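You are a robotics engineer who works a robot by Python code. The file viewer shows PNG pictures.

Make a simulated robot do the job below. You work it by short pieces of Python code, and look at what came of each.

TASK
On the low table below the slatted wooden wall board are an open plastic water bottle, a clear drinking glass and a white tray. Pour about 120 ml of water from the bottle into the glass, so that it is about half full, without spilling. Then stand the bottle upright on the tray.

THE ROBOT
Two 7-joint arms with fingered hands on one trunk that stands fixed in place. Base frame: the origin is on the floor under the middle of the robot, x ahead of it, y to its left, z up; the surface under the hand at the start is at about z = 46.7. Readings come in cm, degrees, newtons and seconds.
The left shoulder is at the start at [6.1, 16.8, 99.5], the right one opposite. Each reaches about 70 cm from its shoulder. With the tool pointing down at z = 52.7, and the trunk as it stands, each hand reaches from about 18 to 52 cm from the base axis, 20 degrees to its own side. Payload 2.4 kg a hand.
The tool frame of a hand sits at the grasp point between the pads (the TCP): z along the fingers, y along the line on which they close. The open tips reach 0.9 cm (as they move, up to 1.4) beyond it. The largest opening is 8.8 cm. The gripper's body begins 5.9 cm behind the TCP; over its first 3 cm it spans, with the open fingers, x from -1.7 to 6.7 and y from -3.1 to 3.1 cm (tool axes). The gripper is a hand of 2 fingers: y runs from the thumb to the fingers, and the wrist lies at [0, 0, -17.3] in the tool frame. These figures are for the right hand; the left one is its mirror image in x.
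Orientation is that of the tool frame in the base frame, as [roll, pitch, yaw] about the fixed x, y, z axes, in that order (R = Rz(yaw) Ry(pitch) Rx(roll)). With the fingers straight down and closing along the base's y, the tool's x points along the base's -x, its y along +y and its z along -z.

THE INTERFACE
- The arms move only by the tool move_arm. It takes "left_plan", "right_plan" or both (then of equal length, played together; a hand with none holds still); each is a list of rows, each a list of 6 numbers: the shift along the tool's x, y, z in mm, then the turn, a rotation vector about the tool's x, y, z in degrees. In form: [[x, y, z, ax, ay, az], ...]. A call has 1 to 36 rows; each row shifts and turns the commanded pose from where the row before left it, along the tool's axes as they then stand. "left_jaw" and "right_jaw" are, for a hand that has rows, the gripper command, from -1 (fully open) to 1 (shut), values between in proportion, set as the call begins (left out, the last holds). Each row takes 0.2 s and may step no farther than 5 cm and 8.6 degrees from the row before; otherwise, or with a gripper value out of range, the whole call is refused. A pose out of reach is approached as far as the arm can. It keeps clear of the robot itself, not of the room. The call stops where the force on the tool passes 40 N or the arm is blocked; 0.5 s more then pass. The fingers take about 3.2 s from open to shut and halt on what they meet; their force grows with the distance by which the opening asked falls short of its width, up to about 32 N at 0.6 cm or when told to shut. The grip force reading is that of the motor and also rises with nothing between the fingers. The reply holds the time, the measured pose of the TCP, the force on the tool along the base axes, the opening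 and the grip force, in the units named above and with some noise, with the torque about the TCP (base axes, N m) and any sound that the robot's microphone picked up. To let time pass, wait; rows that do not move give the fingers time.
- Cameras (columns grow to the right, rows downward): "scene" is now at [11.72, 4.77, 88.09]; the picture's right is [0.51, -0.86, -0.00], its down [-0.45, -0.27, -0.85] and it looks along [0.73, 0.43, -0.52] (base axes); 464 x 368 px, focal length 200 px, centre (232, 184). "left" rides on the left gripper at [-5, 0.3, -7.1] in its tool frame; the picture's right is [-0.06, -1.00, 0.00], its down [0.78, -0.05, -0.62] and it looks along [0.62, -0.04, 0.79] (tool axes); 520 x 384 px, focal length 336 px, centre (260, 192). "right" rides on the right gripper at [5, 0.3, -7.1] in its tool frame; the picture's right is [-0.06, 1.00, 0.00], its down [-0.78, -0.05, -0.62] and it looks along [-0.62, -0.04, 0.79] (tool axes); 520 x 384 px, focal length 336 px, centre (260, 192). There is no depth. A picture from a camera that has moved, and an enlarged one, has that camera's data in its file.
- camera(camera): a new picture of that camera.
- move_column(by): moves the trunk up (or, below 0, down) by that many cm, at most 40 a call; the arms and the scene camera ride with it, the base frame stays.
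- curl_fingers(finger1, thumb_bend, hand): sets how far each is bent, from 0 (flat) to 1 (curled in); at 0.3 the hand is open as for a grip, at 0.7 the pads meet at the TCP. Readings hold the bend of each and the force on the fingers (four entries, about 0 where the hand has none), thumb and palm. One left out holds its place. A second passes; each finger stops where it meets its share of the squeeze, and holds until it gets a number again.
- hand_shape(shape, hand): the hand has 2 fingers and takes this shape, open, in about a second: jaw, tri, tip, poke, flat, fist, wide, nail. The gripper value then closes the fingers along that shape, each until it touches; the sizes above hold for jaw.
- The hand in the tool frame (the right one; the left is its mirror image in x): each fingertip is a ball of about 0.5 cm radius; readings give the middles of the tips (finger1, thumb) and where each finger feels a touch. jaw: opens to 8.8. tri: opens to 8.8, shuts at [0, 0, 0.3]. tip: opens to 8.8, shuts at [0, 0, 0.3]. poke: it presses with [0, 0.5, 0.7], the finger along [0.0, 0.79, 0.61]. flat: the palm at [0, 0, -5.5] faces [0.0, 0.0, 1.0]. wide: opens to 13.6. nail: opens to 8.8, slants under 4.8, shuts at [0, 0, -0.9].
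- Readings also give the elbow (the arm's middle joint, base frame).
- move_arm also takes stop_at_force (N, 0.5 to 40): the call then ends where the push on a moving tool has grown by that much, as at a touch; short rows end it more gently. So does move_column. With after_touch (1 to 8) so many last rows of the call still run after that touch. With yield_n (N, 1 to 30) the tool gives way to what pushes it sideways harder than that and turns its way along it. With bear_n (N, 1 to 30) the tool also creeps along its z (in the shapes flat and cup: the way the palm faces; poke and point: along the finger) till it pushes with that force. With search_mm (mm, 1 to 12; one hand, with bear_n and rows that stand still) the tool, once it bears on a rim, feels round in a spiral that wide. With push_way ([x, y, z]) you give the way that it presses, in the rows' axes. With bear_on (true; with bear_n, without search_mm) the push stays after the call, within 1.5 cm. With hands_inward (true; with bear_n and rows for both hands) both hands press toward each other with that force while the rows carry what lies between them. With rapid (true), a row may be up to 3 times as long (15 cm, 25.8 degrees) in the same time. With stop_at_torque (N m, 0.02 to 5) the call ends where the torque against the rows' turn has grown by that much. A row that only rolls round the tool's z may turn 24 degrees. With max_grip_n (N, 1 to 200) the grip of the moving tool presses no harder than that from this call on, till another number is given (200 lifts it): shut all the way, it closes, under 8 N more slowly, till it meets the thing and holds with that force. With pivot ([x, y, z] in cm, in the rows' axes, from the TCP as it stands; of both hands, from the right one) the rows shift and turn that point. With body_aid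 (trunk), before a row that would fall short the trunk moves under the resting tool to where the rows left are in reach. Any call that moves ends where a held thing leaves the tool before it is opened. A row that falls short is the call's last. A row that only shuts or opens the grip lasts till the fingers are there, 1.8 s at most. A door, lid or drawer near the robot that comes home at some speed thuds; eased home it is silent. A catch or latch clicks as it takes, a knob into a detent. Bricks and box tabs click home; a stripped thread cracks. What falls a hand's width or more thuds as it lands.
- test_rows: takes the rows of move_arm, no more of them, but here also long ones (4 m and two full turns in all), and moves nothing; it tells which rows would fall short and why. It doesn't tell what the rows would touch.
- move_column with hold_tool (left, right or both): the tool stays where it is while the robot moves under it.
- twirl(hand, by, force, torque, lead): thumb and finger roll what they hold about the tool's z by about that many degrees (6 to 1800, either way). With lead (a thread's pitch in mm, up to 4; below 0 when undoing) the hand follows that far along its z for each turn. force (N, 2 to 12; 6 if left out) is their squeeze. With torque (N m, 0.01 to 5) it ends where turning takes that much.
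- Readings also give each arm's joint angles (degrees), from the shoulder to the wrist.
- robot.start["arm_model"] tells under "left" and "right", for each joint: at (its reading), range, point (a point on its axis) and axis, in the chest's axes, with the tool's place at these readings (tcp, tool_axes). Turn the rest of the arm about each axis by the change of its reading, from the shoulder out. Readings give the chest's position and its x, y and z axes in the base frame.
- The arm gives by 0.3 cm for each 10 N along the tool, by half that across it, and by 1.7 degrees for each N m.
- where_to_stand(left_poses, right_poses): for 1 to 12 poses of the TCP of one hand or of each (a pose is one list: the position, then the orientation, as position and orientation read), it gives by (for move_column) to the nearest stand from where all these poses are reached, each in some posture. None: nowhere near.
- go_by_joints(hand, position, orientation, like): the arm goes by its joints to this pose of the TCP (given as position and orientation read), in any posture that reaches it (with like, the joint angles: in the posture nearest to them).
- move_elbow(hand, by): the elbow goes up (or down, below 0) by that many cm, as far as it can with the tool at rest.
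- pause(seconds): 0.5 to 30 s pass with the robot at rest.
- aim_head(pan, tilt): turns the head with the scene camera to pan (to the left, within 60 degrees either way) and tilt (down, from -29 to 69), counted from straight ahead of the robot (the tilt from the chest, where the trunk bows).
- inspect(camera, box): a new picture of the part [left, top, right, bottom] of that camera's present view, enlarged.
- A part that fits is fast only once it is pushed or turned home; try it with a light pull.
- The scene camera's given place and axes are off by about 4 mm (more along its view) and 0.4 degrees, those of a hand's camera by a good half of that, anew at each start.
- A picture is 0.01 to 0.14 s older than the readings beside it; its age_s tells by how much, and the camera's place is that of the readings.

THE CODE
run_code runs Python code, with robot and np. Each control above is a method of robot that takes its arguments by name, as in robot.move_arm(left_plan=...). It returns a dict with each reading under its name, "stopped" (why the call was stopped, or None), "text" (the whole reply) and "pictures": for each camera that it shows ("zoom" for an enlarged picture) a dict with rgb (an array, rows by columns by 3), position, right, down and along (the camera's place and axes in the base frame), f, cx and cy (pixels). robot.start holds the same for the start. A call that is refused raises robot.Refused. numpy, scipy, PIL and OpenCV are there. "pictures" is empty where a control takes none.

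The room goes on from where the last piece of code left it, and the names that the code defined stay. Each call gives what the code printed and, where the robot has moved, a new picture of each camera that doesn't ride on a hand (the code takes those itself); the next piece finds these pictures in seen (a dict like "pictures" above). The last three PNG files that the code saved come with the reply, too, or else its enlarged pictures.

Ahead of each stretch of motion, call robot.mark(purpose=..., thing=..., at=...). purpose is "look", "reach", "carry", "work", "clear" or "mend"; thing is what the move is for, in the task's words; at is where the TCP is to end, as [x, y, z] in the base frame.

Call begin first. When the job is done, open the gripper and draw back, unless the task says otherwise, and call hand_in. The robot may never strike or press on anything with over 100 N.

Request:
begin()

```text
The code runs in /workdir/runs/start0.
time_s: 0.0
left_position: [27.9, 37.71, 91.95]
left_orientation: [-180.0, -0.1, 180.0]
left_force: [0.0, 0.7, -0.1]
left_wrist_torque: [0.01, -0.01, -0.03]
left_opening: 8.79
left_grip_force: 0.0
left_shape: jaw
left_bend: [0.3, 0.3]
left_finger forces: [0.0, 0.0, 0.1, 0.0, 0.0, 0.0]
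left_fingertips: [[-0.02, 4.85, 0.33], [-0.01, -5.01, 0.3]]
left_joint angles: [-36.5, 82.6, 72.6, 118.2, -81.8, 115.5, -66.5]
left_elbow: [6.06, 44.12, 98.53]
right_position: [41.25, -0.01, 86.48]
right_orientation: [-179.9, 0.0, -180.0]
right_force: [-1.2, -0.1, -0.9]
right_wrist_torque: [0.02, -0.01, -0.01]
right_opening: 8.79
right_grip_force: 0.0
right_shape: jaw
right_bend: [0.3, 0.3]
right_finger forces: [0.0, 0.0, 0.1, 0.0, 0.0, 0.0]
right_fingertips: [[-0.03, 4.88, 0.39], [-0.11, -4.87, 0.24]]
right_joint angles: [85.7, 15.6, -62.9, 96.2, 78.1, -114.0, -15.2]
right_elbow: [32.58, -21.75, 94.53]
trunk travel left (down, up): [-22.6, 62.3]
chest position: [4.47, 0.13, 99.77]
chest axes: [[0.9859, 0.0001, -0.1676], [-0.0004, 1.0, -0.0015], [0.1676, 0.0016, 0.9859]]
head pan, tilt: [30.6, 31.4]
at 0 s; pictures: scene
```

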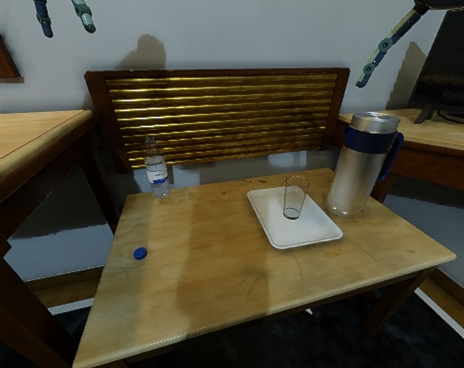

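```python
from PIL import Image
import json
print(robot.start.keys())
for k,v in robot.start.items():
    if k not in('pictures','text'): print(k,v)
p=robot.start['pictures']['scene']
print({k:v for k,v in p.items() if k!='rgb'})
r=robot.inspect(camera='scene',box=[120,125,200,205]); zb=r['pictures']['zoom']; print({k:v for k,v in zb.items() if k!='rgb'}, zb['rgb'].shape)
r=robot.inspect(camera='scene',box=[235,160,355,260]); zg=r['pictures']['zoom']; print({k:v for k,v in zg.items() if k!='rgb'}, zg['rgb'].shape)
r=robot.inspect(camera='scene',box=[0,0,464,368]); za=r['pictures']['zoom']; print({k:v for k,v in za.items() if k!='rgb'}, za['rgb'].shape)
```

```text
dict_keys(['stopped', 'text', 'time_s', 'left_position', 'left_orientation', 'left_force', 'left_wrist_torque', 'left_opening', 'left_grip_force', 'left_shape', 'left_bend', 'left_finger forces', 'left_fingertips', 'left_joint angles', 'left_elbow', 'right_position', 'right_orientation', 'right_force', 'right_wrist_torque', 'right_opening', 'right_grip_force', 'right_shape', 'right_bend', 'right_finger forces', 'right_fingertips', 'right_joint angles', 'right_elbow', 'trunk travel left (down, up)', 'chest position', 'chest axes', 'head pan, tilt', 'pictures', 'arm_model'])
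stopped None
time_s 0.0
left_position [27.9, 37.71, 91.95]
left_orientation [-180.0, -0.1, 180.0]
left_force [0.0, 0.7, -0.1]
left_wrist_torque [0.01, -0.01, -0.03]
left_opening 8.79
left_grip_force 0.0
left_shape jaw
left_bend [0.3, 0.3]
left_finger forces [0.0, 0.0, 0.1, 0.0, 0.0, 0.0]
left_fingertips [[-0.02, 4.85, 0.33], [-0.01, -5.01, 0.3]]
left_joint angles [-36.5, 82.6, 72.6, 118.2, -81.8, 115.5, -66.5]
left_elbow [6.06, 44.12, 98.53]
right_position [41.25, -0.01, 86.48]
right_orientation [-179.9, 0.0, -180.0]
right_force [-1.2, -0.1, -0.9]
right_wrist_torque [0.02, -0.01, -0.01]
right_opening 8.79
right_grip_force 0.0
right_shape jaw
right_bend [0.3, 0.3]
right_finger forces [0.0, 0.0, 0.1, 0.0, 0.0, 0.0]
right_fingertips [[-0.03, 4.88, 0.39], [-0.11, -4.87, 0.24]]
right_joint angles [85.7, 15.6, -62.9, 96.2, 78.1, -114.0, -15.2]
right_elbow [32.58, -21.75, 94.53]
trunk travel left (down, up) [-22.6, 62.3]
chest position [4.47, 0.13, 99.77]
chest axes [[0.9859, 0.0001, -0.1676], [-0.0004, 1.0, -0.0015], [0.1676, 0.0016, 0.9859]]
head pan, tilt [30.6, 31.4]
arm_model {'left': {'at': [-36.51, 82.59, 72.6, 118.18, -81.83, 115.54, -66.51], 'range': [[-66.0, 170.0], [-23.0, 147.0], [-147.0, 147.0], [2.0, 144.0], [-164.0, 164.0], [-115.0, 115.0], [-172.0, 172.0]], 'point': [[1.65, 10.22, 0.01], [1.65, 16.63, 0.02], [1.03, 24.67, -0.81], [1.78, 43.78, -1.14], [8.56, 43.46, 3.89], [21.17, 37.34, 13.47], [22.1, 37.36, 8.05]], 'axis': [[0.0003, -1.0, -0.0015], [0.8058, 0.0011, -0.5921], [0.0766, -0.9918, 0.1024], [0.5933, -0.0372, -0.8041], [-0.7425, 0.3606, -0.5645], [0.3922, 0.9172, 0.0702], [-0.1699, -0.0027, 0.9855]], 'slides': [False, False, False, False, False, False, False], 'tcp': [24.11, 37.39, -3.59], 'tool_axes': [[-0.9855, -0.0002, -0.1699], [-0.0006, 1.0, 0.0027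], [0.1699, 0.0027, -0.9855]]}, 'right': {'at': [85.73, 15.58, -62.94, 96.2, 78.11, -114.0, -15.15], 'range': [[-66.0, 170.0], [-23.0, 147.0], [-147.0, 147.0], [2.0, 144.0], [-164.0, 164.0], [-115.0, 115.0], [-172.0, 172.0]], 'point': [[1.66, -10.53, -0.02], [1.66, -16.94, -0.03], [9.45, -19.11, -0.59], [28.38, -21.83, -0.69], [32.41, -15.27, 2.79], [35.21, -0.32, 10.31], [36.15, -0.31, 4.89]], 'axis': [[0.0003, -1.0, -0.0015], [-0.071, 0.0015, -0.9975], [0.9609, -0.2682, -0.0688], [-0.0585, -0.4396, 0.8963], [0.1654, 0.8811, 0.443], [0.9513, -0.261, 0.164], [0.1704, 0.0018, -0.9854]], 'slides': [False, False, False, False, False, False, False], 'tcp': [38.16, -0.29, -6.74], 'tool_axes': [[-0.9854, -0.0005, -0.1704], [-0.0008, 1.0, 0.0017], [0.1704, 0.0018, -0.9854]]}}
{'position': array([11.72,  4.77, 88.09]), 'right': array([ 5.101e-01, -8.601e-01, -4.000e-04]), 'down': array([-0.4506, -0.2668, -0.8519]), 'along': array([ 0.7326,  0.4347, -0.5237]), 'f': 200.2, 'cx': 232.0, 'cy': 184.0, 'age_s': 0.088}
{'position': array([11.72,  4.77, 88.09]), 'right': array([ 5.101e-01, -8.601e-01, -4.000e-04]), 'down': array([-0.4506, -0.2668, -0.8519]), 'along': array([ 0.7326,  0.4347, -0.5237]), 'f': 920.7, 'cx': 563.2, 'cy': 271.4, 'age_s': 0.088} (368, 464, 3)
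{'position': array([11.72,  4.77, 88.09]), 'right': array([ 5.101e-01, -8.601e-01, -4.000e-04]), 'down': array([-0.4506, -0.2668, -0.8519]), 'along': array([ 0.7326,  0.4347, -0.5237]), 'f': 736.6, 'cx': 0.2, 'cy': 88.3, 'age_s': 0.088} (368, 464, 3)
{'position': array([11.72,  4.77, 88.09]), 'right': array([ 5.101e-01, -8.601e-01, -4.000e-04]), 'down': array([-0.4506, -0.2668, -0.8519]), 'along': array([ 0.7326,  0.4347, -0.5237]), 'f': 200.2, 'cx': 232.0, 'cy': 184.0, 'age_s': 0.088} (368, 464, 3)
at 0 s; pictures: 002_zoom.png, 003_zoom.png, 004_zoom.png
```

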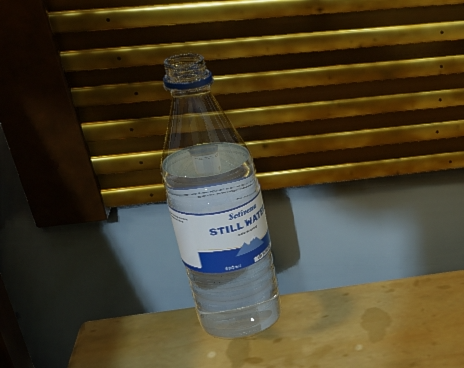

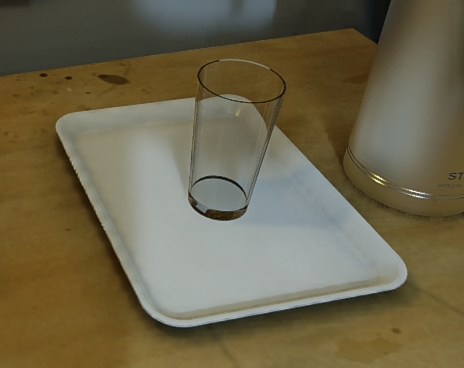

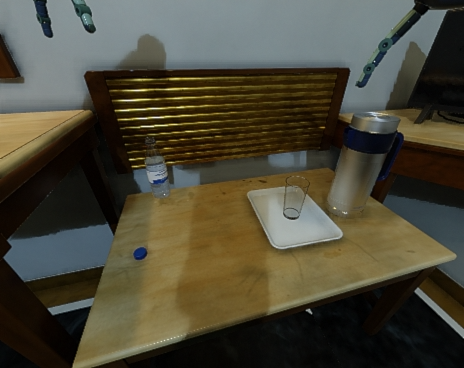

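```python
def ray(p,u,v):
    d=np.array(p['along'])+np.array(p['right'])*(u-p['cx'])/p['f']+np.array(p['down'])*(v-p['cy'])/p['f']
    return np.array(p['position'],float),d/np.linalg.norm(d)
def onz(p,u,v,z=46.7):
    o,d=ray(p,u,v); return o+d*(z-o[2])/d[2]
def proj(p,X):
    X=np.asarray(X,float)-np.array(p['position'])
    a=X@np.array(p['along'])
    return np.stack([p['cx']+p['f']*(X@np.array(p['right']))/a, p['cy']+p['f']*(X@np.array(p['down']))/a],-1)
np.set_printoptions(precision=2,suppress=True)
p0=p
for n,(u,v) in dict(bottle=(162,194),glass=(291,213),cap=(140,255),mug=(346,207),tBL=(127,195),tBR=(329,168),tFR=(456,256),tFL=(75,365),trayA=(247,192),trayB=(300,185),trayC=(343,236),trayD=(276,249)).items():
    print(n,onz(p0,u,v))
pl=robot.camera(camera='left')['pictures']['left']; pr=robot.camera(camera='right')['pictures']['right']
Image.fromarray(pl['rgb']).save('l.png');Image.fromarray(pr['rgb']).save('r.png')
for q in(pl,pr): print({k:v for k,v in q.items() if k!='rgb'})
```

```text
bottle [50.6  57.57 46.7 ]
glass [64.01 13.89 46.7 ]
cap [28.68 41.63 46.7 ]
mug [76.37 -0.94 46.7 ]
tBL [43.68 67.99 46.7 ]
tBR [103.96   8.34  46.7 ]
tFR [ 68.6  -26.31  46.7 ]
tFL [ 9.33 32.54 46.7 ]
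trayA [67.58 31.45 46.7 ]
trayB [82.54 15.84 46.7 ]
trayC [61.62 -1.42 46.7 ]
trayD [47.84 12.99 46.7 ]
{'position': array([33.02, 37.92, 99.08]), 'right': array([ 0.06, -1.  ,  0.  ]), 'down': array([-0.78, -0.05,  0.62]), 'along': array([-0.62, -0.04, -0.79]), 'f': 336.1, 'cx': 260.0, 'cy': 192.0, 'age_s': 0.106}
{'position': array([36.28,  0.16, 93.72]), 'right': array([ 0.06,  1.  , -0.  ]), 'down': array([ 0.78, -0.05,  0.62]), 'along': array([ 0.62, -0.04, -0.79]), 'f': 336.1, 'cx': 260.0, 'cy': 192.0, 'age_s': 0.113}
at 0 s; pictures: l.png, r.png
```

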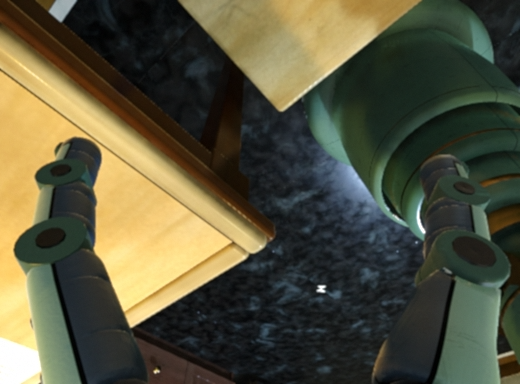

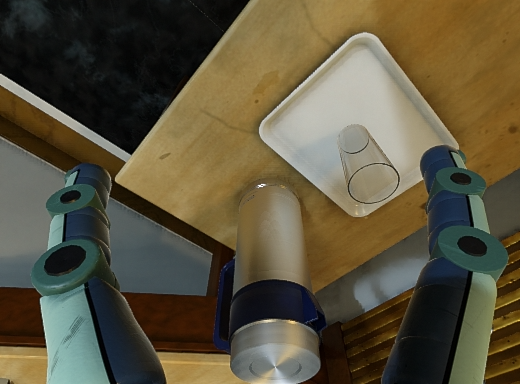

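```python
def zoom(cam,box,name=None,s=2):
    z=robot.inspect(camera=cam,box=box)['pictures']['zoom']
    if name:
        im=Image.fromarray(z['rgb']); im.resize((im.width*s,im.height*s),Image.LANCZOS).save(name)
    return z
g1=zoom('scene',[258,165,334,225],'g1.png')
g2=zoom('right',[295,112,431,212],'g2.png')
b1=zoom('scene',[114,131,202,201],'b1.png')
for q in(g1,g2,b1): print({k:v for k,v in q.items() if k!='rgb'})
```

```text
{'position': array([11.72,  4.77, 88.09]), 'right': array([ 0.51, -0.86, -0.  ]), 'down': array([-0.45, -0.27, -0.85]), 'along': array([ 0.73,  0.43, -0.52]), 'f': 1222.0, 'cx': -158.7, 'cy': 116.8, 'age_s': 0.088}
{'position': array([36.28,  0.16, 93.72]), 'right': array([ 0.06,  1.  , -0.  ]), 'down': array([ 0.78, -0.05,  0.62]), 'along': array([ 0.62, -0.04, -0.79]), 'f': 1285.1, 'cx': -133.8, 'cy': 306.7, 'age_s': 0.113}
{'position': array([11.72,  4.77, 88.09]), 'right': array([ 0.51, -0.86, -0.  ]), 'down': array([-0.45, -0.27, -0.85]), 'along': array([ 0.73,  0.43, -0.52]), 'f': 1052.2, 'cx': 621.0, 'cy': 278.6, 'age_s': 0.088}
at 0 s; pictures: g1.png, g2.png, b1.png
```

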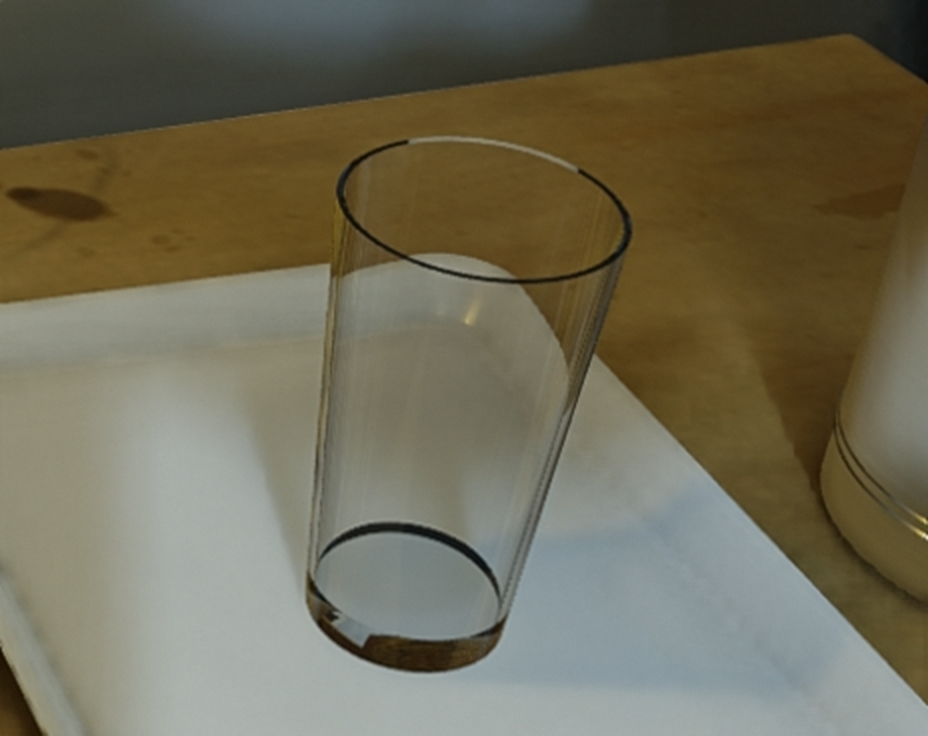

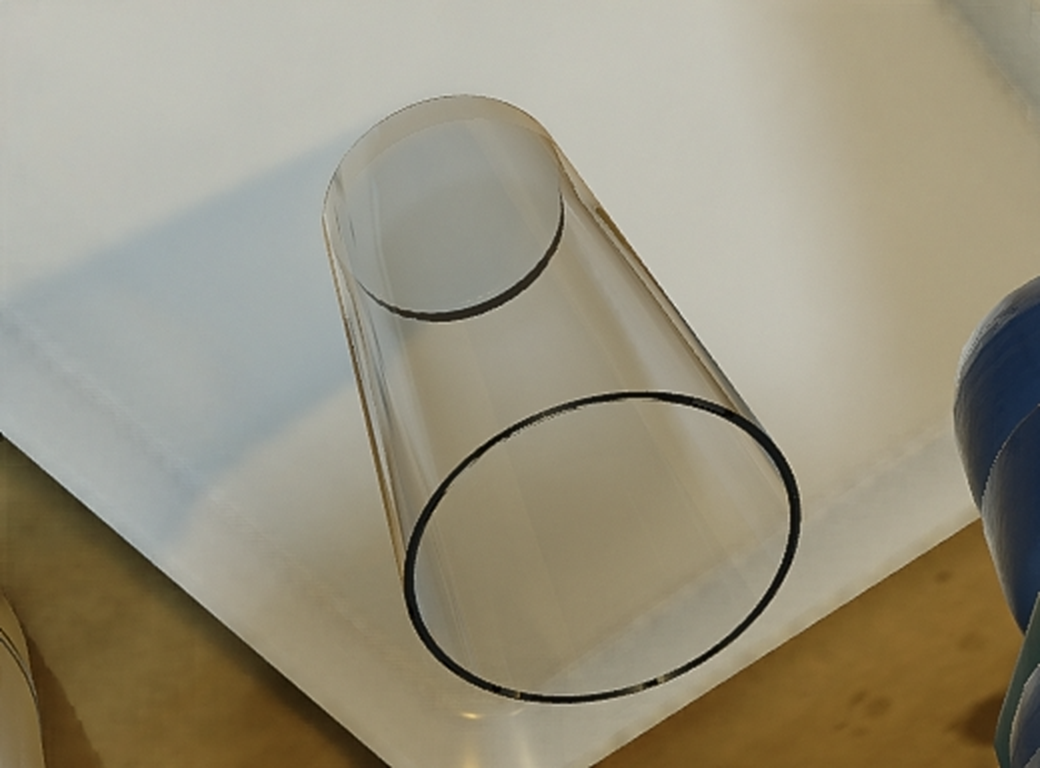

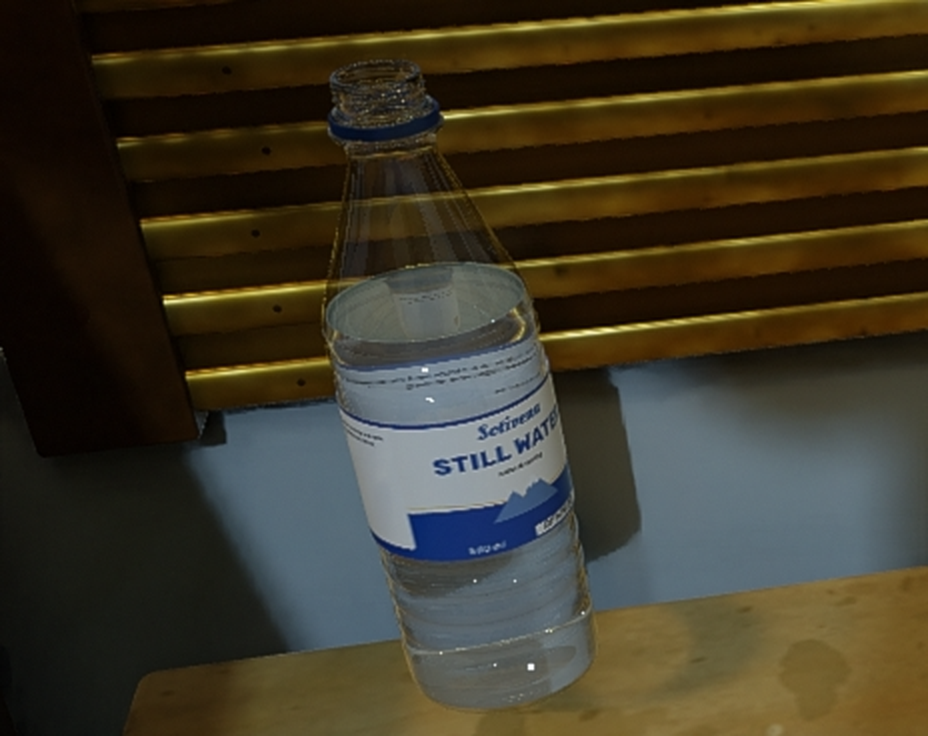

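```python
from scipy.optimize import least_squares
rim1=np.array([(340,195),(352,163),(408,142),(450,138),(520,149),(578,171),(615,200),(629,232),(612,262),(570,277),(520,281),(460,274),(400,256),(357,226)])/2
rim2=np.array([(409,580),(425,515),(470,458),(540,415),(640,395),(720,410),(775,455),(796,515),(775,590),(720,650),(660,681),(565,699),(490,687),(430,643)])/2
bot1=np.array([(308,600),(330,637),(370,662),(430,671),(480,658),(503,630)])/2
bot2=np.array([(323,215),(335,168),(380,120),(460,95),(520,111),(550,138)])/2
def cres(x,views):
    return np.array([np.hypot(*(onz(p,u,v,x[2])[:2]-x[:2]))-x[3] for p,pts in views for u,v in pts])
def fitz(p,pts,z):
    P=np.array([onz(p,u,v,z)[:2] for u,v in pts])
    s=least_squares(lambda x:np.hypot(*(P-x[:2]).T)-x[2],[*P.mean(0),3]); return s.x,np.std(s.fun)
s=least_squares(cres,[64,14,58,3],args=([(g1,rim1),(g2,rim2)],)); print('rim',s.x,np.std(s.fun))
s=least_squares(cres,[64,14,47,3],args=([(g1,bot1),(g2,bot2)],)); print('bot',s.x,np.std(s.fun))
for z in(57,57.5,58,58.5,59): print(z,fitz(g1,rim1,z),fitz(g2,rim2,z))
for z in(46.7,47,47.5): print(z,fitz(g1,bot1,z),fitz(g2,bot2,z))
bb=np.array([(412,675),(440,700),(490,710),(540,701),(580,678),(594,655)])/2
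for z in (46.7,47.2): print('bottle base',fitz(b1,bb,z))
wl=np.array([(327,316),(345,290),(400,268),(460,263),(510,274),(527,295),(500,320),(440,338),(380,341),(340,332)])/2
for z in (59,60,61,62): print('water',z,fitz(b1,wl,z))
top=np.array([(331,80),(345,66),(378,60),(410,63),(421,72),(405,84),(375,89),(345,88)])/2
for z in (66,67,68,69): print('top',z,fitz(b1,top,z))
def tri(views):
    A=np.zeros((3,3));b=np.zeros(3)
    for p,(u,v) in views:
        o,d=ray(p,u,v);M=np.eye(3)-np.outer(d,d);A+=M;b+=M@o
    X=np.linalg.solve(A,b)
    return X,[np.linalg.norm(np.cross(X-ray(p,*uv)[0],ray(p,*uv)[1])) for p,uv in views]
print('FR',tri([(p0,(456,256)),(pr,(115,179))]))
print('FL',tri([(p0,(75,365)),(pl,(281,110))]))
```

```text
rim [63.47 13.48 58.64  3.25] 0.163872058209556
bot [63.59 13.46 46.4   2.5 ] 0.18818841912378323
57 (array([66.37, 14.22,  3.43]), np.float64(0.03282688245319011)) (array([64.73, 13.87,  3.39]), np.float64(0.02036286426598494))
57.5 (array([65.49, 14.06,  3.38]), np.float64(0.03229894931627938)) (array([64.35, 13.68,  3.35]), np.float64(0.02008559214907457))
58 (array([64.61, 13.91,  3.32]), np.float64(0.03177101617936541)) (array([63.96, 13.5 ,  3.3 ]), np.float64(0.019808320032162582))
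58.5 (array([63.73, 13.76,  3.27]), np.float64(0.031243083042453216)) (array([63.57, 13.31,  3.25]), np.float64(0.019531047915250583))
59 (array([62.86, 13.61,  3.21]), np.float64(0.030715149905541347)) (array([63.18, 13.12,  3.21]), np.float64(0.019253775798337973))
46.7 (array([63.23, 13.63,  2.45]), np.float64(0.030802221998125632)) (array([63.31, 13.09,  2.43]), np.float64(0.011424668528955855))
47 (array([62.85, 13.57,  2.43]), np.float64(0.030578963563733737)) (array([63.14, 13.01,  2.42]), np.float64(0.011351776130857083))
47.5 (array([62.23, 13.46,  2.4 ]), np.float64(0.03020686617308066)) (array([62.85, 12.87,  2.39]), np.float64(0.011230288800689492))
bottle base (array([50.76, 57.7 ,  3.05]), np.float64(0.085419135334428))
bottle base (array([50.29, 57.06,  3.01]), np.float64(0.08438725401847895))
water 59 (array([52.61, 60.22,  3.12]), np.float64(0.06236580768079187))
water 60 (array([51.2 , 58.32,  3.01]), np.float64(0.06022191604515185))
water 61 (array([49.8 , 56.41,  2.91]), np.float64(0.058078024409512666))
water 62 (array([48.39, 54.5 ,  2.8 ]), np.float64(0.055934132773870604))
top 66 (array([53.86, 61.99,  1.44]), np.float64(0.07829555533415548))
top 67 (array([51.96, 59.4 ,  1.37]), np.float64(0.0747511662289454))
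top 68 (array([50.05, 56.81,  1.31]), np.float64(0.07120677712373151))
top 69 (array([48.14, 54.22,  1.24]), np.float64(0.06766238801851919))
FR (array([ 69.04, -26.87,  46.44]), [np.float64(0.30806613719865594), np.float64(0.30806613719865616)])
FL (array([ 9.25, 32.84, 46.32]), [np.float64(0.0580356980657722), np.float64(0.058035698065773245)])
at 0 s; pictures: none, as the robot has not moved
```

```python
d1=zoom('scene',[0,60,200,220],'d1.png')
Image.fromarray(pl['rgb']).resize((1040,768),Image.LANCZOS).save('l.png')
t1=zoom('scene',[230,100,430,260],'t1.png')
B=np.array([50.7,57.6])
def prof(p,pts,B):
    out=[]
    for u,v in pts:
        o,d=ray(p,u,v); t=((B-o[:2])@d[:2])/(d[:2]@d[:2]); X=o+t*d
        out.append((X[2]-46.7,np.hypot(*(X[:2]-B))))
    return np.array(out)
L=np.array([(331,80),(330,125),(346,150),(340,210),(328,280),(322,325),(335,375),(340,410),(370,530),(385,570),(400,640),(412,675)])/2
Rr=np.array([(421,72),(441,115),(436,145),(475,205),(515,270),(535,310),(545,355),(575,500),(583,560),(592,610),(594,655)])/2
print(prof(b1,L,B));print(prof(b1,Rr,B))
```

```text
[[20.99  1.3 ]
 [19.66  1.61]
 [18.84  1.34]
 [17.03  1.89]
 [14.89  2.69]
 [13.48  3.17]
 [11.76  3.16]
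 [10.55  3.27]
 [ 6.14  3.28]
 [ 4.56  3.13]
 [ 1.8   3.21]
 [ 0.33  3.12]]
[[20.9   1.2 ]
 [19.53  1.5 ]
 [18.62  1.19]
 [16.58  1.95]
 [14.29  2.73]
 [12.85  3.1 ]
 [11.25  3.14]
 [ 5.81  3.2 ]
 [ 3.45  3.09]
 [ 1.41  3.07]
 [-0.44  2.85]]
at 0 s; pictures: d1.png, l.png, t1.png
```

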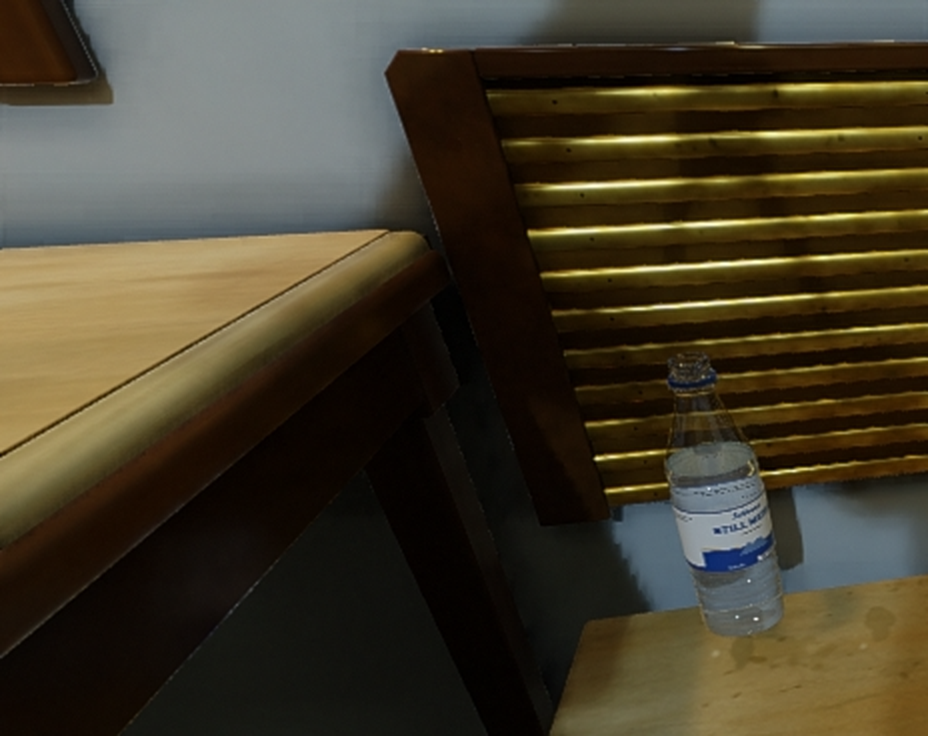

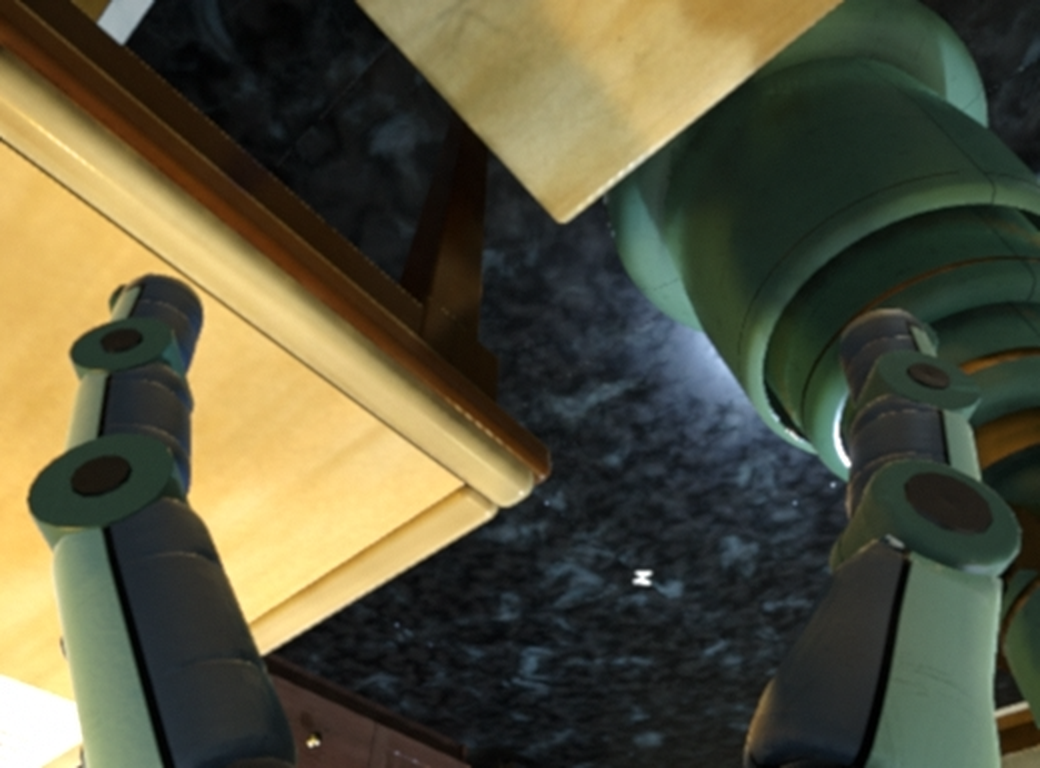

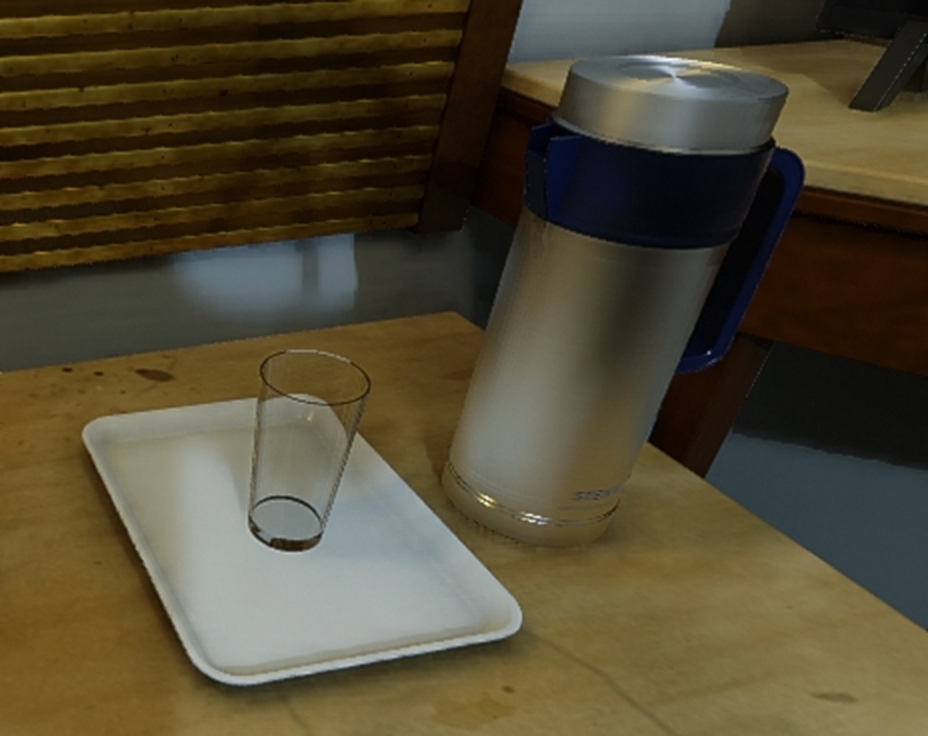

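```python
for z in (72,74,75,76,78):
    a=[onz(d1,u/2,v/2,z) for u,v in[(0,456),(388,232)]]
    b=[onz(pl,u/2,v/2,z) for u,v in[(0,138),(466,485)]]
    print(z,[(round((q[1]-q[0])/2**.5,1),round((q[1]+q[0])/2**.5,1)) for q in a+b])
z=73
print([onz(d1,u/2,v/2,z) for u,v in[(0,600),(450,270)]],[onz(pl,u/2,v/2,z) for u,v in[(550,465),(0,10)]])
t2=zoom('right',[220,20,490,220],'t2.png')
for z in (47.5,48,48.5):
    print(z,[onz(t1,u/2,v/2,z)[:2] for u,v in[(84,428),(222,682),(520,622),(315,396)]])
print('flask',fitz(t1,np.array([(445,490),(470,522),(520,542),(570,545),(605,530)])/2,46.7))
for z in (73,74,75,76): print(z,fitz(t1,np.array([(570,68),(640,55),(740,66),(787,90),(740,100),(640,92)])/2,z))
```

```text
72 [(np.float64(29.6), np.float64(57.0)), (np.float64(30.0), np.float64(103.0)), (np.float64(24.9), np.float64(57.2)), (np.float64(24.9), np.float64(30.6))]
74 [(np.float64(25.3), np.float64(51.3)), (np.float64(25.7), np.float64(91.7)), (np.float64(23.3), np.float64(56.6)), (np.float64(23.3), np.float64(32.0))]
75 [(np.float64(23.2), np.float64(48.5)), (np.float64(23.5), np.float64(86.0)), (np.float64(22.5), np.float64(56.4)), (np.float64(22.5), np.float64(32.8))]
76 [(np.float64(21.0), np.float64(45.7)), (np.float64(21.3), np.float64(80.3)), (np.float64(21.7), np.float64(56.1)), (np.float64(21.7), np.float64(33.5))]
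78 [(np.float64(16.7), np.float64(40.1)), (np.float64(17.0), np.float64(69.0)), (np.float64(20.1), np.float64(55.6)), (np.float64(20.1), np.float64(34.9))]
[array([15.2 , 43.77, 73.  ]), array([44.77, 72.27, 73.  ])] [array([ 6.98, 34.61, 73.  ]), array([27.68, 55.46, 73.  ])]
47.5 [array([65.97, 30.51]), array([47.54, 12.61]), array([60.85, -1.08]), array([79.92, 16.2 ])]
48 [array([65.3 , 30.19]), array([47.1 , 12.51]), array([60.25, -1.01]), array([79.08, 16.06])]
48.5 [array([64.64, 29.87]), array([46.66, 12.42]), array([59.64, -0.94]), array([78.24, 15.92])]
flask (array([75.05,  0.01,  5.28]), np.float64(0.13330893978801278))
73 (array([91.73, -1.17,  6.67]), np.float64(0.21472489838622094))
74 (array([86.43, -0.78,  6.23]), np.float64(0.20049528285366638))
75 (array([81.13, -0.38,  5.79]), np.float64(0.18626566732111155))
76 (array([75.83,  0.01,  5.34]), np.float64(0.17203605178856243))
at 0 s; pictures: t2.png
```

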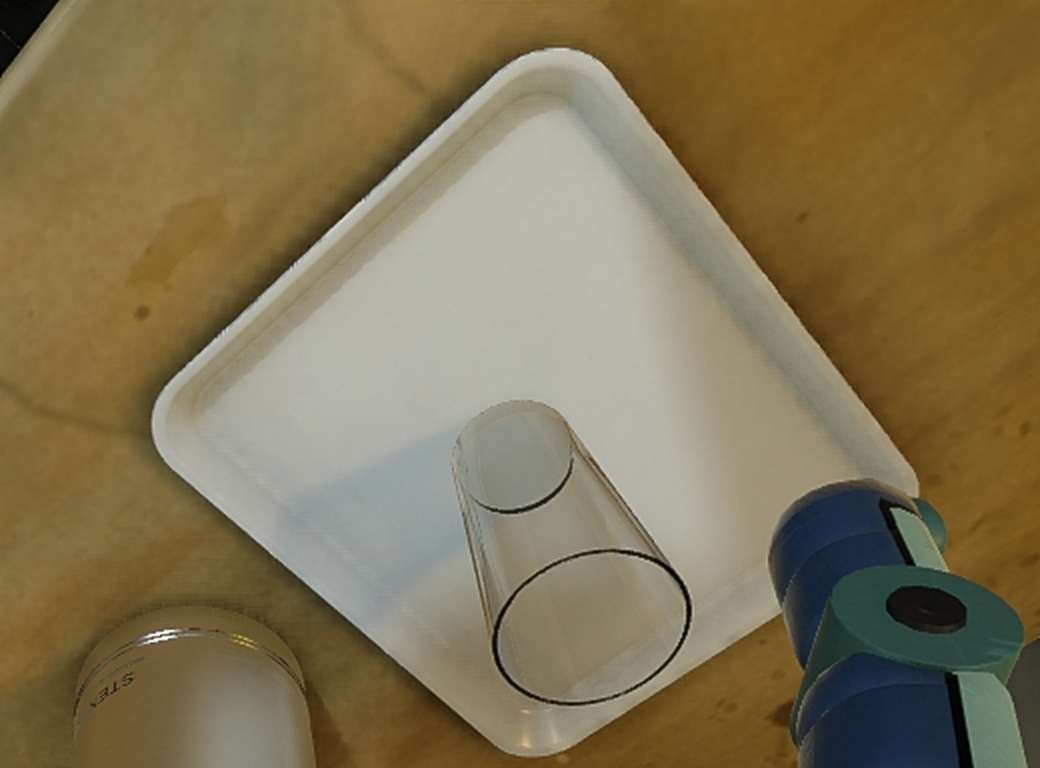

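```python
from scipy.spatial.transform import Rotation as Rot, Slerp
def Rtool(az,pitch=0,tilt=0):
    a=np.radians(az); f=np.array([np.cos(a),np.sin(a),0]); l=np.array([-np.sin(a),np.cos(a),0]); dn=np.array([0,0,-1.])
    R=np.column_stack([dn,l,f])
    R=Rot.from_rotvec(l*np.radians(pitch)).as_matrix()@R
    return Rot.from_rotvec(f*np.radians(tilt)).as_matrix()@R
def eul(R): return Rot.from_matrix(R).as_euler('xyz',degrees=True)
def Rof(e): return Rot.from_euler('xyz',e,degrees=True).as_matrix()
def pose(P,R): return [float(x) for x in P]+[float(x) for x in eul(R)]
import warnings; warnings.filterwarnings('ignore')
print(Rtool(45,10),Rtool(0,0,80))
for az in (30,45,55):
  for pit in (0,10,20):
    r=robot.where_to_stand(left_poses=[pose([51.5,58.4,55.2],Rtool(az,pit))]); print(az,pit,r['text'])
for az in (0,20,40):
    a=np.radians(az)
    P=[63.4-14*np.sin(a),13.4+14*np.cos(a),60]
    r=robot.where_to_stand(left_poses=[pose(P,Rtool(az,5,t)) for t in(0,45,70,90)]); print('pour',az,r['text'])
for z in (47.5,48,48.5):
    print(z,[onz(t2,u/2,v/2,z)[:2] for u,v in[(555,47),(152,425),(530,757)]])
print([onz(t2,u/2,v/2,46.9)[:2] for u,v in[(548,108),(215,405),(400,225),(640,215),(800,440)]])
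```

```text
[[-0.12 -0.71  0.7 ]
 [-0.12  0.71  0.7 ]
 [-0.98 -0.   -0.17]] [[ 0.    0.    1.  ]
 [ 0.98  0.17  0.  ]
 [-0.17  0.98  0.  ]]
30 0 by: -20.0
30 10 by: -20.0
30 20 by: -20.0
45 0 by: -20.0
45 10 by: -20.0
45 20 by: -20.0
55 0 by: -20.0
55 10 by: -20.0
55 20 by: -20.0
pour 0 by: -20.0
pour 20 by: -20.0
pour 40 by: -20.0
47.5 [array([47.56, 12.67]), array([60.68, -1.55]), array([79.64, 15.59])]
48 [array([47.44, 12.53]), array([60.41, -1.53]), array([79.17, 15.42])]
48.5 [array([47.32, 12.4 ]), array([60.15, -1.51]), array([78.7 , 15.25])]
[array([49.67, 12.84]), array([60.26,  1.  ]), array([53.44,  7.97]), array([53.6 , 16.64]), array([63.27, 24.69])]
at 0 s; pictures: scene
```

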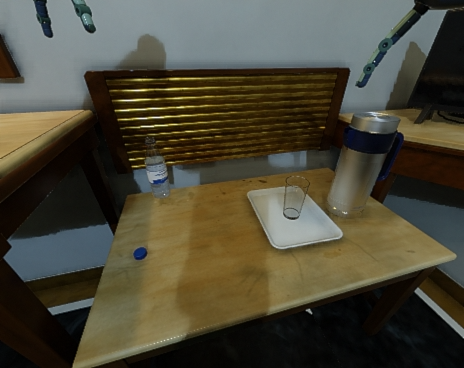

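```python
AM=robot.start['arm_model']
def fk(q,st,hand='left',chest=None):
    m=AM[hand]; T=np.eye(4); pts=[]
    for i in range(7):
        a=np.array(m['axis'][i]); a/=np.linalg.norm(a); c=np.array(m['point'][i])
        pts.append((T@np.r_[c,1])[:3])
        R=Rot.from_rotvec(a*np.radians(q[i]-m['at'][i])).as_matrix()
        J=np.eye(4);J[:3,:3]=R;J[:3,3]=c-R@c; T=T@J
    pts.append((T@np.r_[m['tcp'],1])[:3]); Rt=T[:3,:3]@np.array(m['tool_axes']).T
    C,cp=(np.array(st['chest axes']).T,np.array(st['chest position'])) if chest is None else chest
    return np.array(pts)@C.T+cp, C@Rt
st=robot.start; q0=np.array(st['left_joint angles'])
print(fk(q0,st))
rng=np.array(AM['left']['range'])
def ik(P,R,qs,st,elb=None,w=0.02,chest=None):
    def f(q):
        pts,Rt=fk(q,st,chest=chest)
        e=[pts[-1]-P,30*Rot.from_matrix(Rt@R.T).as_rotvec(),0.0005*(q-qs)]
        if elb is not None: e.append(w*(pts[3]-elb))
        return np.concatenate(e)
    s=least_squares(f,np.clip(qs,rng[:,0]+1,rng[:,1]-1),bounds=(rng[:,0],rng[:,1])); return s.x,np.linalg.norm(s.fun[:6])
Ppre=np.array([41.5,48.4,78]); Rpre=Rtool(45,10)
for elb in ([10,20,70],[10,30,75],[12,40,85]):
  for qs in (q0,np.array([0,30,0,90,80,-30,80.])):
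    q,e=ik(Ppre,Rpre,qs,st,np.array(elb)); print(elb,q,round(e,3),fk(q,st)[0][3])
```

```text
(array([[  6.09,  10.35,  99.49],
       [  6.09,  16.76,  99.49],
       [  5.34,  24.8 ,  98.76],
       [  6.02,  43.91,  98.29],
       [ 13.55,  43.59, 102.11],
       [ 27.58,  37.48, 109.45],
       [ 27.59,  37.49, 103.95],
       [ 27.63,  37.5 ,  92.14]]), array([[-1., -0.,  0.],
       [-0.,  1.,  0.],
       [-0.,  0., -1.]]))
[10, 20, 70] [  40.41  -13.12   67.53  106.23 -164.     37.24 -139.44] 0.025 [20.84 13.1  76.96]
[10, 20, 70] [ 15.94   5.18  39.81 106.21  -8.5  -34.83  97.65] 0.001 [11.21 20.95 73.13]
[10, 30, 75] [  40.4   -13.11   67.52  106.22 -164.     37.24 -139.42] 0.027 [20.84 13.11 76.95]
[10, 30, 75] [  4.59  22.54  25.37 106.21 -21.34 -40.76 132.72] 0.002 [ 6.49 28.21 74.85]
[12, 40, 85] [  40.46  -13.12   67.57  106.22 -164.     37.26 -139.48] 0.023 [20.85 13.1  76.97]
[12, 40, 85] [ -5.36  50.8    6.59 106.22 -26.55 -54.19 172.  ] 0.004 [ 4.42 37.91 82.51]
at 0 s; pictures: none, as the robot has not moved
```

```python
def deskd(P):
    s=(P[...,1]-P[...,0])/2**.5; t=(P[...,1]+P[...,0])/2**.5
    return np.sqrt(np.maximum(19-s,0)**2+np.maximum(29-t,0)**2+np.maximum(P[...,2]-75.7,0)**2)
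def links(pts):
    return np.concatenate([np.linspace(pts[a],pts[b],8) for a,b in((1,3),(3,5),(5,7))])
Ppre=np.array([43.0,49.9,77]); Rpre=Rtool(45,5)
qp,e=ik(Ppre,Rpre,np.array([15,10,35,100,-10,-35,100.]),st,np.array([13,25,73])); print(qp,e,fk(qp,st)[0][3])
for t in np.linspace(0,1,11):
    pts,R=fk(q0+(qp-q0)*t,st); print(round(t,1),pts[3],pts[5],pts[7],R[:,2],R[:,0],deskd(links(pts)).min().round(1))
for pitch,cx in((9.6,4.5),(20,10),(30,15),(40,20)):
    ch=(Rot.from_euler('y',pitch,degrees=True).as_matrix(),np.array([cx,0.1,79.8]))
    q,e=ik(Ppre-[0,0,20],Rpre,qp,st,chest=ch); pts,_=fk(q,st,chest=ch); print(pitch,q,pts[3],deskd(links(pts)).min())
    q,e=ik(np.array([51.5,58.4,55.2]),Rpre,q,st,chest=ch); pts,_=fk(q,st,chest=ch); print('   ',q,pts[3],deskd(links(pts)).min(),e)
```

```text
[ 15.04  10.47  35.95  97.   -18.34 -24.57 112.63] 0.0010133911651843883 [10.86 23.26 73.54]
0.0 [ 6.02 43.91 98.29] [ 27.58  37.48 109.45] [27.63 37.5  92.14] [ 0.  0. -1.] [-1. -0. -0.] 20.4
0.1 [ 3.99 43.57 95.56] [ 25.77  40.91 107.79] [29.74 36.01 91.66] [ 0.23 -0.28 -0.93] [-0.91 -0.4  -0.1 ] 19.9
0.2 [ 2.51 42.78 92.53] [ 24.06  43.79 105.41] [32.11 35.15 92.75] [ 0.47 -0.5  -0.73] [-0.69 -0.72  0.05] 16.8
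0.3 [ 1.62 41.57 89.34] [ 22.64  46.02 102.36] [34.3  35.59 94.93] [ 0.67 -0.6  -0.43] [-0.45 -0.79  0.41] 13.6
0.4 [ 1.36 39.94 86.11] [21.7  47.48 98.78] [35.9  37.68 97.34] [ 0.82 -0.57 -0.08] [-0.3  -0.55  0.78] 10.4
0.5 [ 1.73 37.92 83.  ] [21.4  48.1  94.85] [36.79 41.28 98.9 ] [ 0.89 -0.39  0.23] [-0.27 -0.05  0.96] 7.4
0.6 [ 2.7  35.53 80.14] [21.84 47.82 90.79] [37.15 45.73 98.61] [ 0.88 -0.12  0.45] [-0.34  0.51  0.79] 4.9
0.7 [ 4.19 32.83 77.66] [23.06 46.62 86.87] [37.44 49.98 95.89] [0.83 0.19 0.52] [-0.39  0.87  0.3 ] 3.3
0.8 [ 6.13 29.85 75.67] [25.03 44.5  83.34] [38.27 52.79 90.81] [0.76 0.48 0.43] [-0.36  0.87 -0.33] 2.9
0.9 [ 8.4  26.64 74.28] [27.67 41.51 80.48] [40.09 53.01 84.09] [0.72 0.66 0.21] [-0.23  0.51 -0.83] 6.6
1.0 [10.86 23.26 73.54] [30.8  37.71 78.5 ] [43.  49.9 77. ] [ 0.7   0.7  -0.09] [-0.06 -0.06 -1.  ] 10.9
9.6 [ 14.91  10.4   36.02  96.93 -18.33 -24.44 112.67] [10.87 23.24 53.59] 10.89326697017412
    [ 43.41  23.35  39.59  46.79 -24.2   -2.07 108.38] [21.38 29.08 60.75] 12.784818115227475 0.00016608462221312607
20 [ 13.22  11.19  38.29 107.45 -13.21 -26.36 115.44] [10.7  23.69 53.  ] 10.501400223701673
    [ 36.16  25.05  35.01  67.31 -14.9  -11.44 114.86] [20.43 29.64 57.05] 12.485422314778978 7.783025269689138e-05
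30 [ 12.34  11.07  41.62 114.89  -9.45 -25.81 118.75] [10.55 23.75 53.41] 10.379067267914923
    [ 33.16  26.13  36.72  79.7   -9.74 -15.18 118.3 ] [20.02 30.14 55.63] 11.842255350867285 5.6422080801161094e-05
40 [ 11.63   9.87  45.62 120.35  -6.3  -23.   122.54] [10.56 23.34 54.67] 10.667341190206482
    [ 31.14  26.45  40.2   88.9   -6.26 -16.29 122.06] [19.84 30.4  55.31] 11.533419216870683 4.52691625468151e-05
at 0 s; pictures: none, as the robot has not moved
```

```python
FL=np.diag([-1.,-1,1])
def Rd(az,pitch=0,tilt=0): return Rtool(az,pitch,tilt)@FL
def fw(az): a=np.radians(az); return np.array([np.cos(a),np.sin(a),0])
def lf(az): a=np.radians(az); return np.array([-np.sin(a),np.cos(a),0])
for az,zz,elb in((45,79,[14,23,73]),(50,79,[16,20,73]),(45,82,[16,22,73])):
    Ppre=np.r_[B,zz]-8.5*fw(az); Rpre=Rd(az)
    qp,e=ik(Ppre,Rpre,np.array([15,10,35,100,-10,-35,-80.]),st,np.array(elb)); print(az,zz,qp,e,fk(qp,st)[0][3])
    for t in np.linspace(0,1,11):
        pts,R=fk(q0+(qp-q0)*t,st); print(round(t,1),pts[3],pts[5],pts[7],R[:,2],R[:,0],deskd(links(pts)).min().round(1))
for pitch,cx in((9.6,4.5),(25,12),(40,20)):
    ch=(Rot.from_euler('y',pitch,degrees=True).as_matrix(),np.array([cx,0.1,79.8]))
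    q=qp
    for P,R in [(Ppre-[0,0,20],Rpre),(np.r_[B,56]+2*fw(45),Rd(45)),([58,40,60],Rd(30)),([60,29,60],Rd(15,0,40)),([61,27,59],Rd(15,0,70)),([61,26,61],Rd(15,0,88)),([57,12.5,56],Rd(5))]:
        q,e=ik(np.array(P),R,q,st,chest=ch); pts,_=fk(q,st,chest=ch); print(pitch,q,pts[3],deskd(links(pts)).min().round(1),round(e,2))
```

```text
45 79 [ 22.24   9.58  40.31  91.28 -12.54 -17.5  -79.14] 0.00019319156970020964 [13.97 23.01 74.24]
0.0 [ 6.02 43.91 98.29] [ 27.58  37.48 109.45] [27.63 37.5  92.14] [ 0.  0. -1.] [-1. -0. -0.] 20.4
0.1 [ 4.01 43.56 95.52] [ 25.57  41.2  108.18] [29.65 36.18 92.12] [ 0.24 -0.29 -0.93] [-0.97 -0.1  -0.22] 19.8
0.2 [ 2.62 42.77 92.41] [ 23.65  44.4  106.04] [31.9  35.54 93.67] [ 0.48 -0.51 -0.71] [-0.88 -0.28 -0.39] 16.7
0.3 [ 1.92 41.53 89.12] [ 22.07  46.92 103.12] [33.88 36.26 96.3 ] [ 0.68 -0.62 -0.39] [-0.73 -0.5  -0.47] 13.4
0.4 [ 1.93 39.88 85.82] [21.06 48.67 99.53] [35.19 38.68 99.07] [ 0.82 -0.58 -0.03] [-0.53 -0.74 -0.42] 10.1
0.5 [ 2.66 37.82 82.67] [20.8  49.53 95.51] [ 35.75  42.63 100.85] [ 0.86 -0.4   0.31] [-0.34 -0.91 -0.23] 7.0
0.6 [ 4.04 35.41 79.83] [21.43 49.44 91.31] [ 35.9   47.41 100.6 ] [ 0.84 -0.12  0.54] [-0.18 -0.98  0.07] 4.3
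0.7 [ 6.   32.68 77.46] [23.   48.36 87.26] [36.28 51.91 97.78] [0.77 0.2  0.61] [-0.08 -0.91  0.41] 2.4
0.8 [ 8.4  29.66 75.68] [25.46 46.29 83.65] [37.61 54.82 92.55] [0.7  0.49 0.51] [-0.03 -0.7   0.72] 4.2
0.9 [11.11 26.42 74.59] [28.68 43.27 80.81] [40.41 54.97 85.82] [0.68 0.68 0.29] [-0.02 -0.37  0.93] 8.2
1.0 [13.97 23.01 74.24] [32.45 39.35 79.  ] [44.69 51.59 79.  ] [0.71 0.71 0.  ] [-0.  0.  1.] 12.8
50 79 [ 27.57   4.21  43.06  90.27 -26.54 -16.92 -73.83] 0.0005276425654341051 [16.34 20.62 74.62]
0.0 [ 6.02 43.91 98.29] [ 27.58  37.48 109.45] [27.63 37.5  92.14] [ 0.  0. -1.] [-1. -0. -0.] 20.4
0.1 [ 3.88 43.52 95.32] [ 25.29  41.44 108.29] [29.74 36.72 92.24] [ 0.26 -0.27 -0.93] [-0.96 -0.12 -0.23] 19.6
0.2 [ 2.47 42.62 91.96] [ 23.1   44.81 106.13] [32.05 36.63 93.76] [ 0.52 -0.47 -0.71] [-0.86 -0.32 -0.41] 16.3
0.3 [ 1.87 41.22 88.42] [ 21.33  47.43 103.05] [33.99 37.8  96.22] [ 0.73 -0.56 -0.39] [-0.68 -0.55 -0.48] 12.7
0.4 [ 2.11 39.34 84.91] [20.26 49.18 99.23] [35.2  40.46 98.71] [ 0.86 -0.5  -0.03] [-0.47 -0.78 -0.42] 9.2
0.5 [ 3.17 37.03 81.62] [20.1  49.94 94.94] [ 35.64  44.37 100.15] [ 0.9  -0.32  0.3 ] [-0.26 -0.94 -0.23] 6.0
0.6 [ 4.95 34.31 78.77] [21.01 49.65 90.52] [35.71 48.86 99.64] [ 0.85 -0.05  0.53] [-0.1  -0.99  0.07] 3.3
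0.7 [ 7.34 31.25 76.54] [23.   48.26 86.35] [36.09 52.87 96.71] [0.76 0.27 0.6 ] [-0.01 -0.91  0.41] 2.8
0.8 [10.17 27.91 75.04] [26.   45.79 82.82] [37.55 55.23 91.6 ] [0.67 0.55 0.51] [ 0.02 -0.69  0.72] 6.2
0.9 [13.24 24.34 74.39] [29.8  42.29 80.27] [40.61 54.87 85.24] [0.62 0.73 0.29] [ 0.01 -0.37  0.93] 10.8
1.0 [16.34 20.62 74.62] [34.11 37.83 79.  ] [45.24 51.09 79.  ] [0.64 0.77 0.  ] [-0.  0.  1.] 15.2
45 82 [ 26.35   7.38  43.71  96.11  -2.89 -23.29 -93.78] 0.00023181397189105465 [15.71 22.12 74.65]
0.0 [ 6.02 43.91 98.29] [ 27.58  37.48 109.45] [27.63 37.5  92.14] [ 0.  0. -1.] [-1. -0. -0.] 20.4
0.1 [ 3.96 43.55 95.44] [ 25.35  41.08 108.39] [29.68 35.77 92.49] [ 0.25 -0.31 -0.92] [-0.97 -0.07 -0.24] 19.7
0.2 [ 2.59 42.71 92.22] [ 23.25  44.14 106.44] [31.87 34.79 94.7 ] [ 0.5  -0.54 -0.68] [-0.86 -0.23 -0.45] 16.5
0.3 [ 1.98 41.41 88.82] [ 21.55  46.55 103.71] [33.59 35.4  98.17] [ 0.7  -0.64 -0.32] [-0.69 -0.47 -0.56] 13.1
0.4 [ 2.16 39.67 85.42] [ 20.49  48.19 100.33] [ 34.41  38.   101.77] [ 0.8  -0.59  0.08] [-0.47 -0.72 -0.52] 9.7
0.5 [ 3.11 37.52 82.21] [20.26 48.99 96.54] [ 34.36  42.38 104.1 ] [ 0.81 -0.38  0.44] [-0.26 -0.91 -0.32] 6.5
0.6 [ 4.76 35.   79.39] [20.96 48.89 92.63] [ 33.96  47.71 104.  ] [ 0.75 -0.07  0.66] [-0.1  -1.    0.01] 3.8
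0.7 [ 7.   32.14 77.11] [22.64 47.86 88.9 ] [ 34.11  52.65 100.95] [0.66 0.28 0.7 ] [-0.01 -0.93  0.38] 2.3
0.8 [ 9.69 29.01 75.5 ] [25.23 45.9  85.69] [35.73 55.72 95.34] [0.61 0.57 0.56] [ 0.01 -0.7   0.71] 5.4
0.9 [12.66 25.64 74.66] [28.58 43.04 83.31] [39.32 55.62 88.44] [0.62 0.73 0.3 ] [-0.01 -0.37  0.93] 9.6
1.0 [15.71 22.12 74.65] [32.45 39.35 82.  ] [44.69 51.59 82.  ] [0.71 0.71 0.  ] [-0.  0.  1.] 14.4
9.6 [ 26.19   7.35  43.77  96.05  -2.81 -23.19 -93.74] [15.7  22.11 54.69] 14.1 0.0
9.6 [ 47.04  25.44  39.67  38.11  -3.6    7.91 -93.72] [22.25 29.95 62.12] 12.7 0.0
9.6 [ 38.65   1.54  31.08  76.62  -7.44 -12.67 -96.09] [21.37 18.91 57.15] 16.9 0.0
9.6 [  31.85    6.61    8.44   82.66  -16.36  -16.75 -111.37] [18.88 20.28 55.81] 16.3 0.0
9.6 [  33.16    6.68    3.74   78.68  -33.38  -16.22 -122.95] [19.45 20.09 56.1 ] 16.5 0.0
9.6 [  33.76   11.51   -3.9    82.69  -35.39  -23.78 -132.44] [19.57 21.98 56.52] 15.7 0.0
9.6 [  22.74  -17.71    7.97   87.26   -6.69   -8.42 -102.27] [14.74  8.91 54.99] 17.7 0.0
25 [ 26.04   8.65  46.7  110.72   4.46 -27.84 -88.87] [15.96 22.81 52.75] 14.1 0.0
25 [ 41.05  22.68  40.84  68.06   4.92  -5.23 -89.27] [22.29 28.84 56.44] 14.1 0.0
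25 [ 38.2    2.08  29.37  98.68  -2.56 -21.38 -92.29] [22.08 19.1  53.45] 18.5 0.0
25 [  31.55    9.32    8.37  104.43  -13.55  -23.96 -109.28] [19.33 21.54 53.02] 17.4 0.0
25 [  32.6    11.81    1.46  101.38  -28.78  -24.84 -121.67] [19.82 22.37 53.3 ] 17.1 0.0
25 [  34.01   17.55   -4.85  105.04  -31.33  -32.62 -131.92] [20.35 24.7  54.06] 15.9 0.0
25 [  21.84  -18.03    2.59  106.79   -5.91  -12.5  -102.  ] [14.91  8.52 53.26] 18.7 0.0
40 [ 23.48   9.02  52.75 121.4   12.45 -27.1  -82.63] [15.47 23.17 53.  ] 13.6 0.0
40 [ 37.96  22.14  45.21  85.15  11.62  -9.64 -84.65] [22.44 28.76 54.42] 14.1 0.0
40 [ 37.13   3.06  31.13 116.12   2.31 -25.41 -88.02] [22.37 19.63 51.76] 20.9 0.0
40 [  30.16   10.59   11.21  122.32  -12.21  -26.45 -106.77] [19.51 22.26 52.21] 17.1 0.0
40 [  31.15   13.67    4.03  119.82  -27.78  -27.97 -120.51] [20.05 23.35 52.43] 16.7 0.0
40 [  32.59   19.96   -1.23  123.64  -31.11  -36.27 -131.32] [20.81 25.94 53.19] 15.4 0.0
40 [  19.41  -17.32   -2.43  122.52   -5.75  -11.63 -101.36] [14.86  8.61 53.63] 22.5 0.0
at 0 s; pictures: none, as the robot has not moved
```

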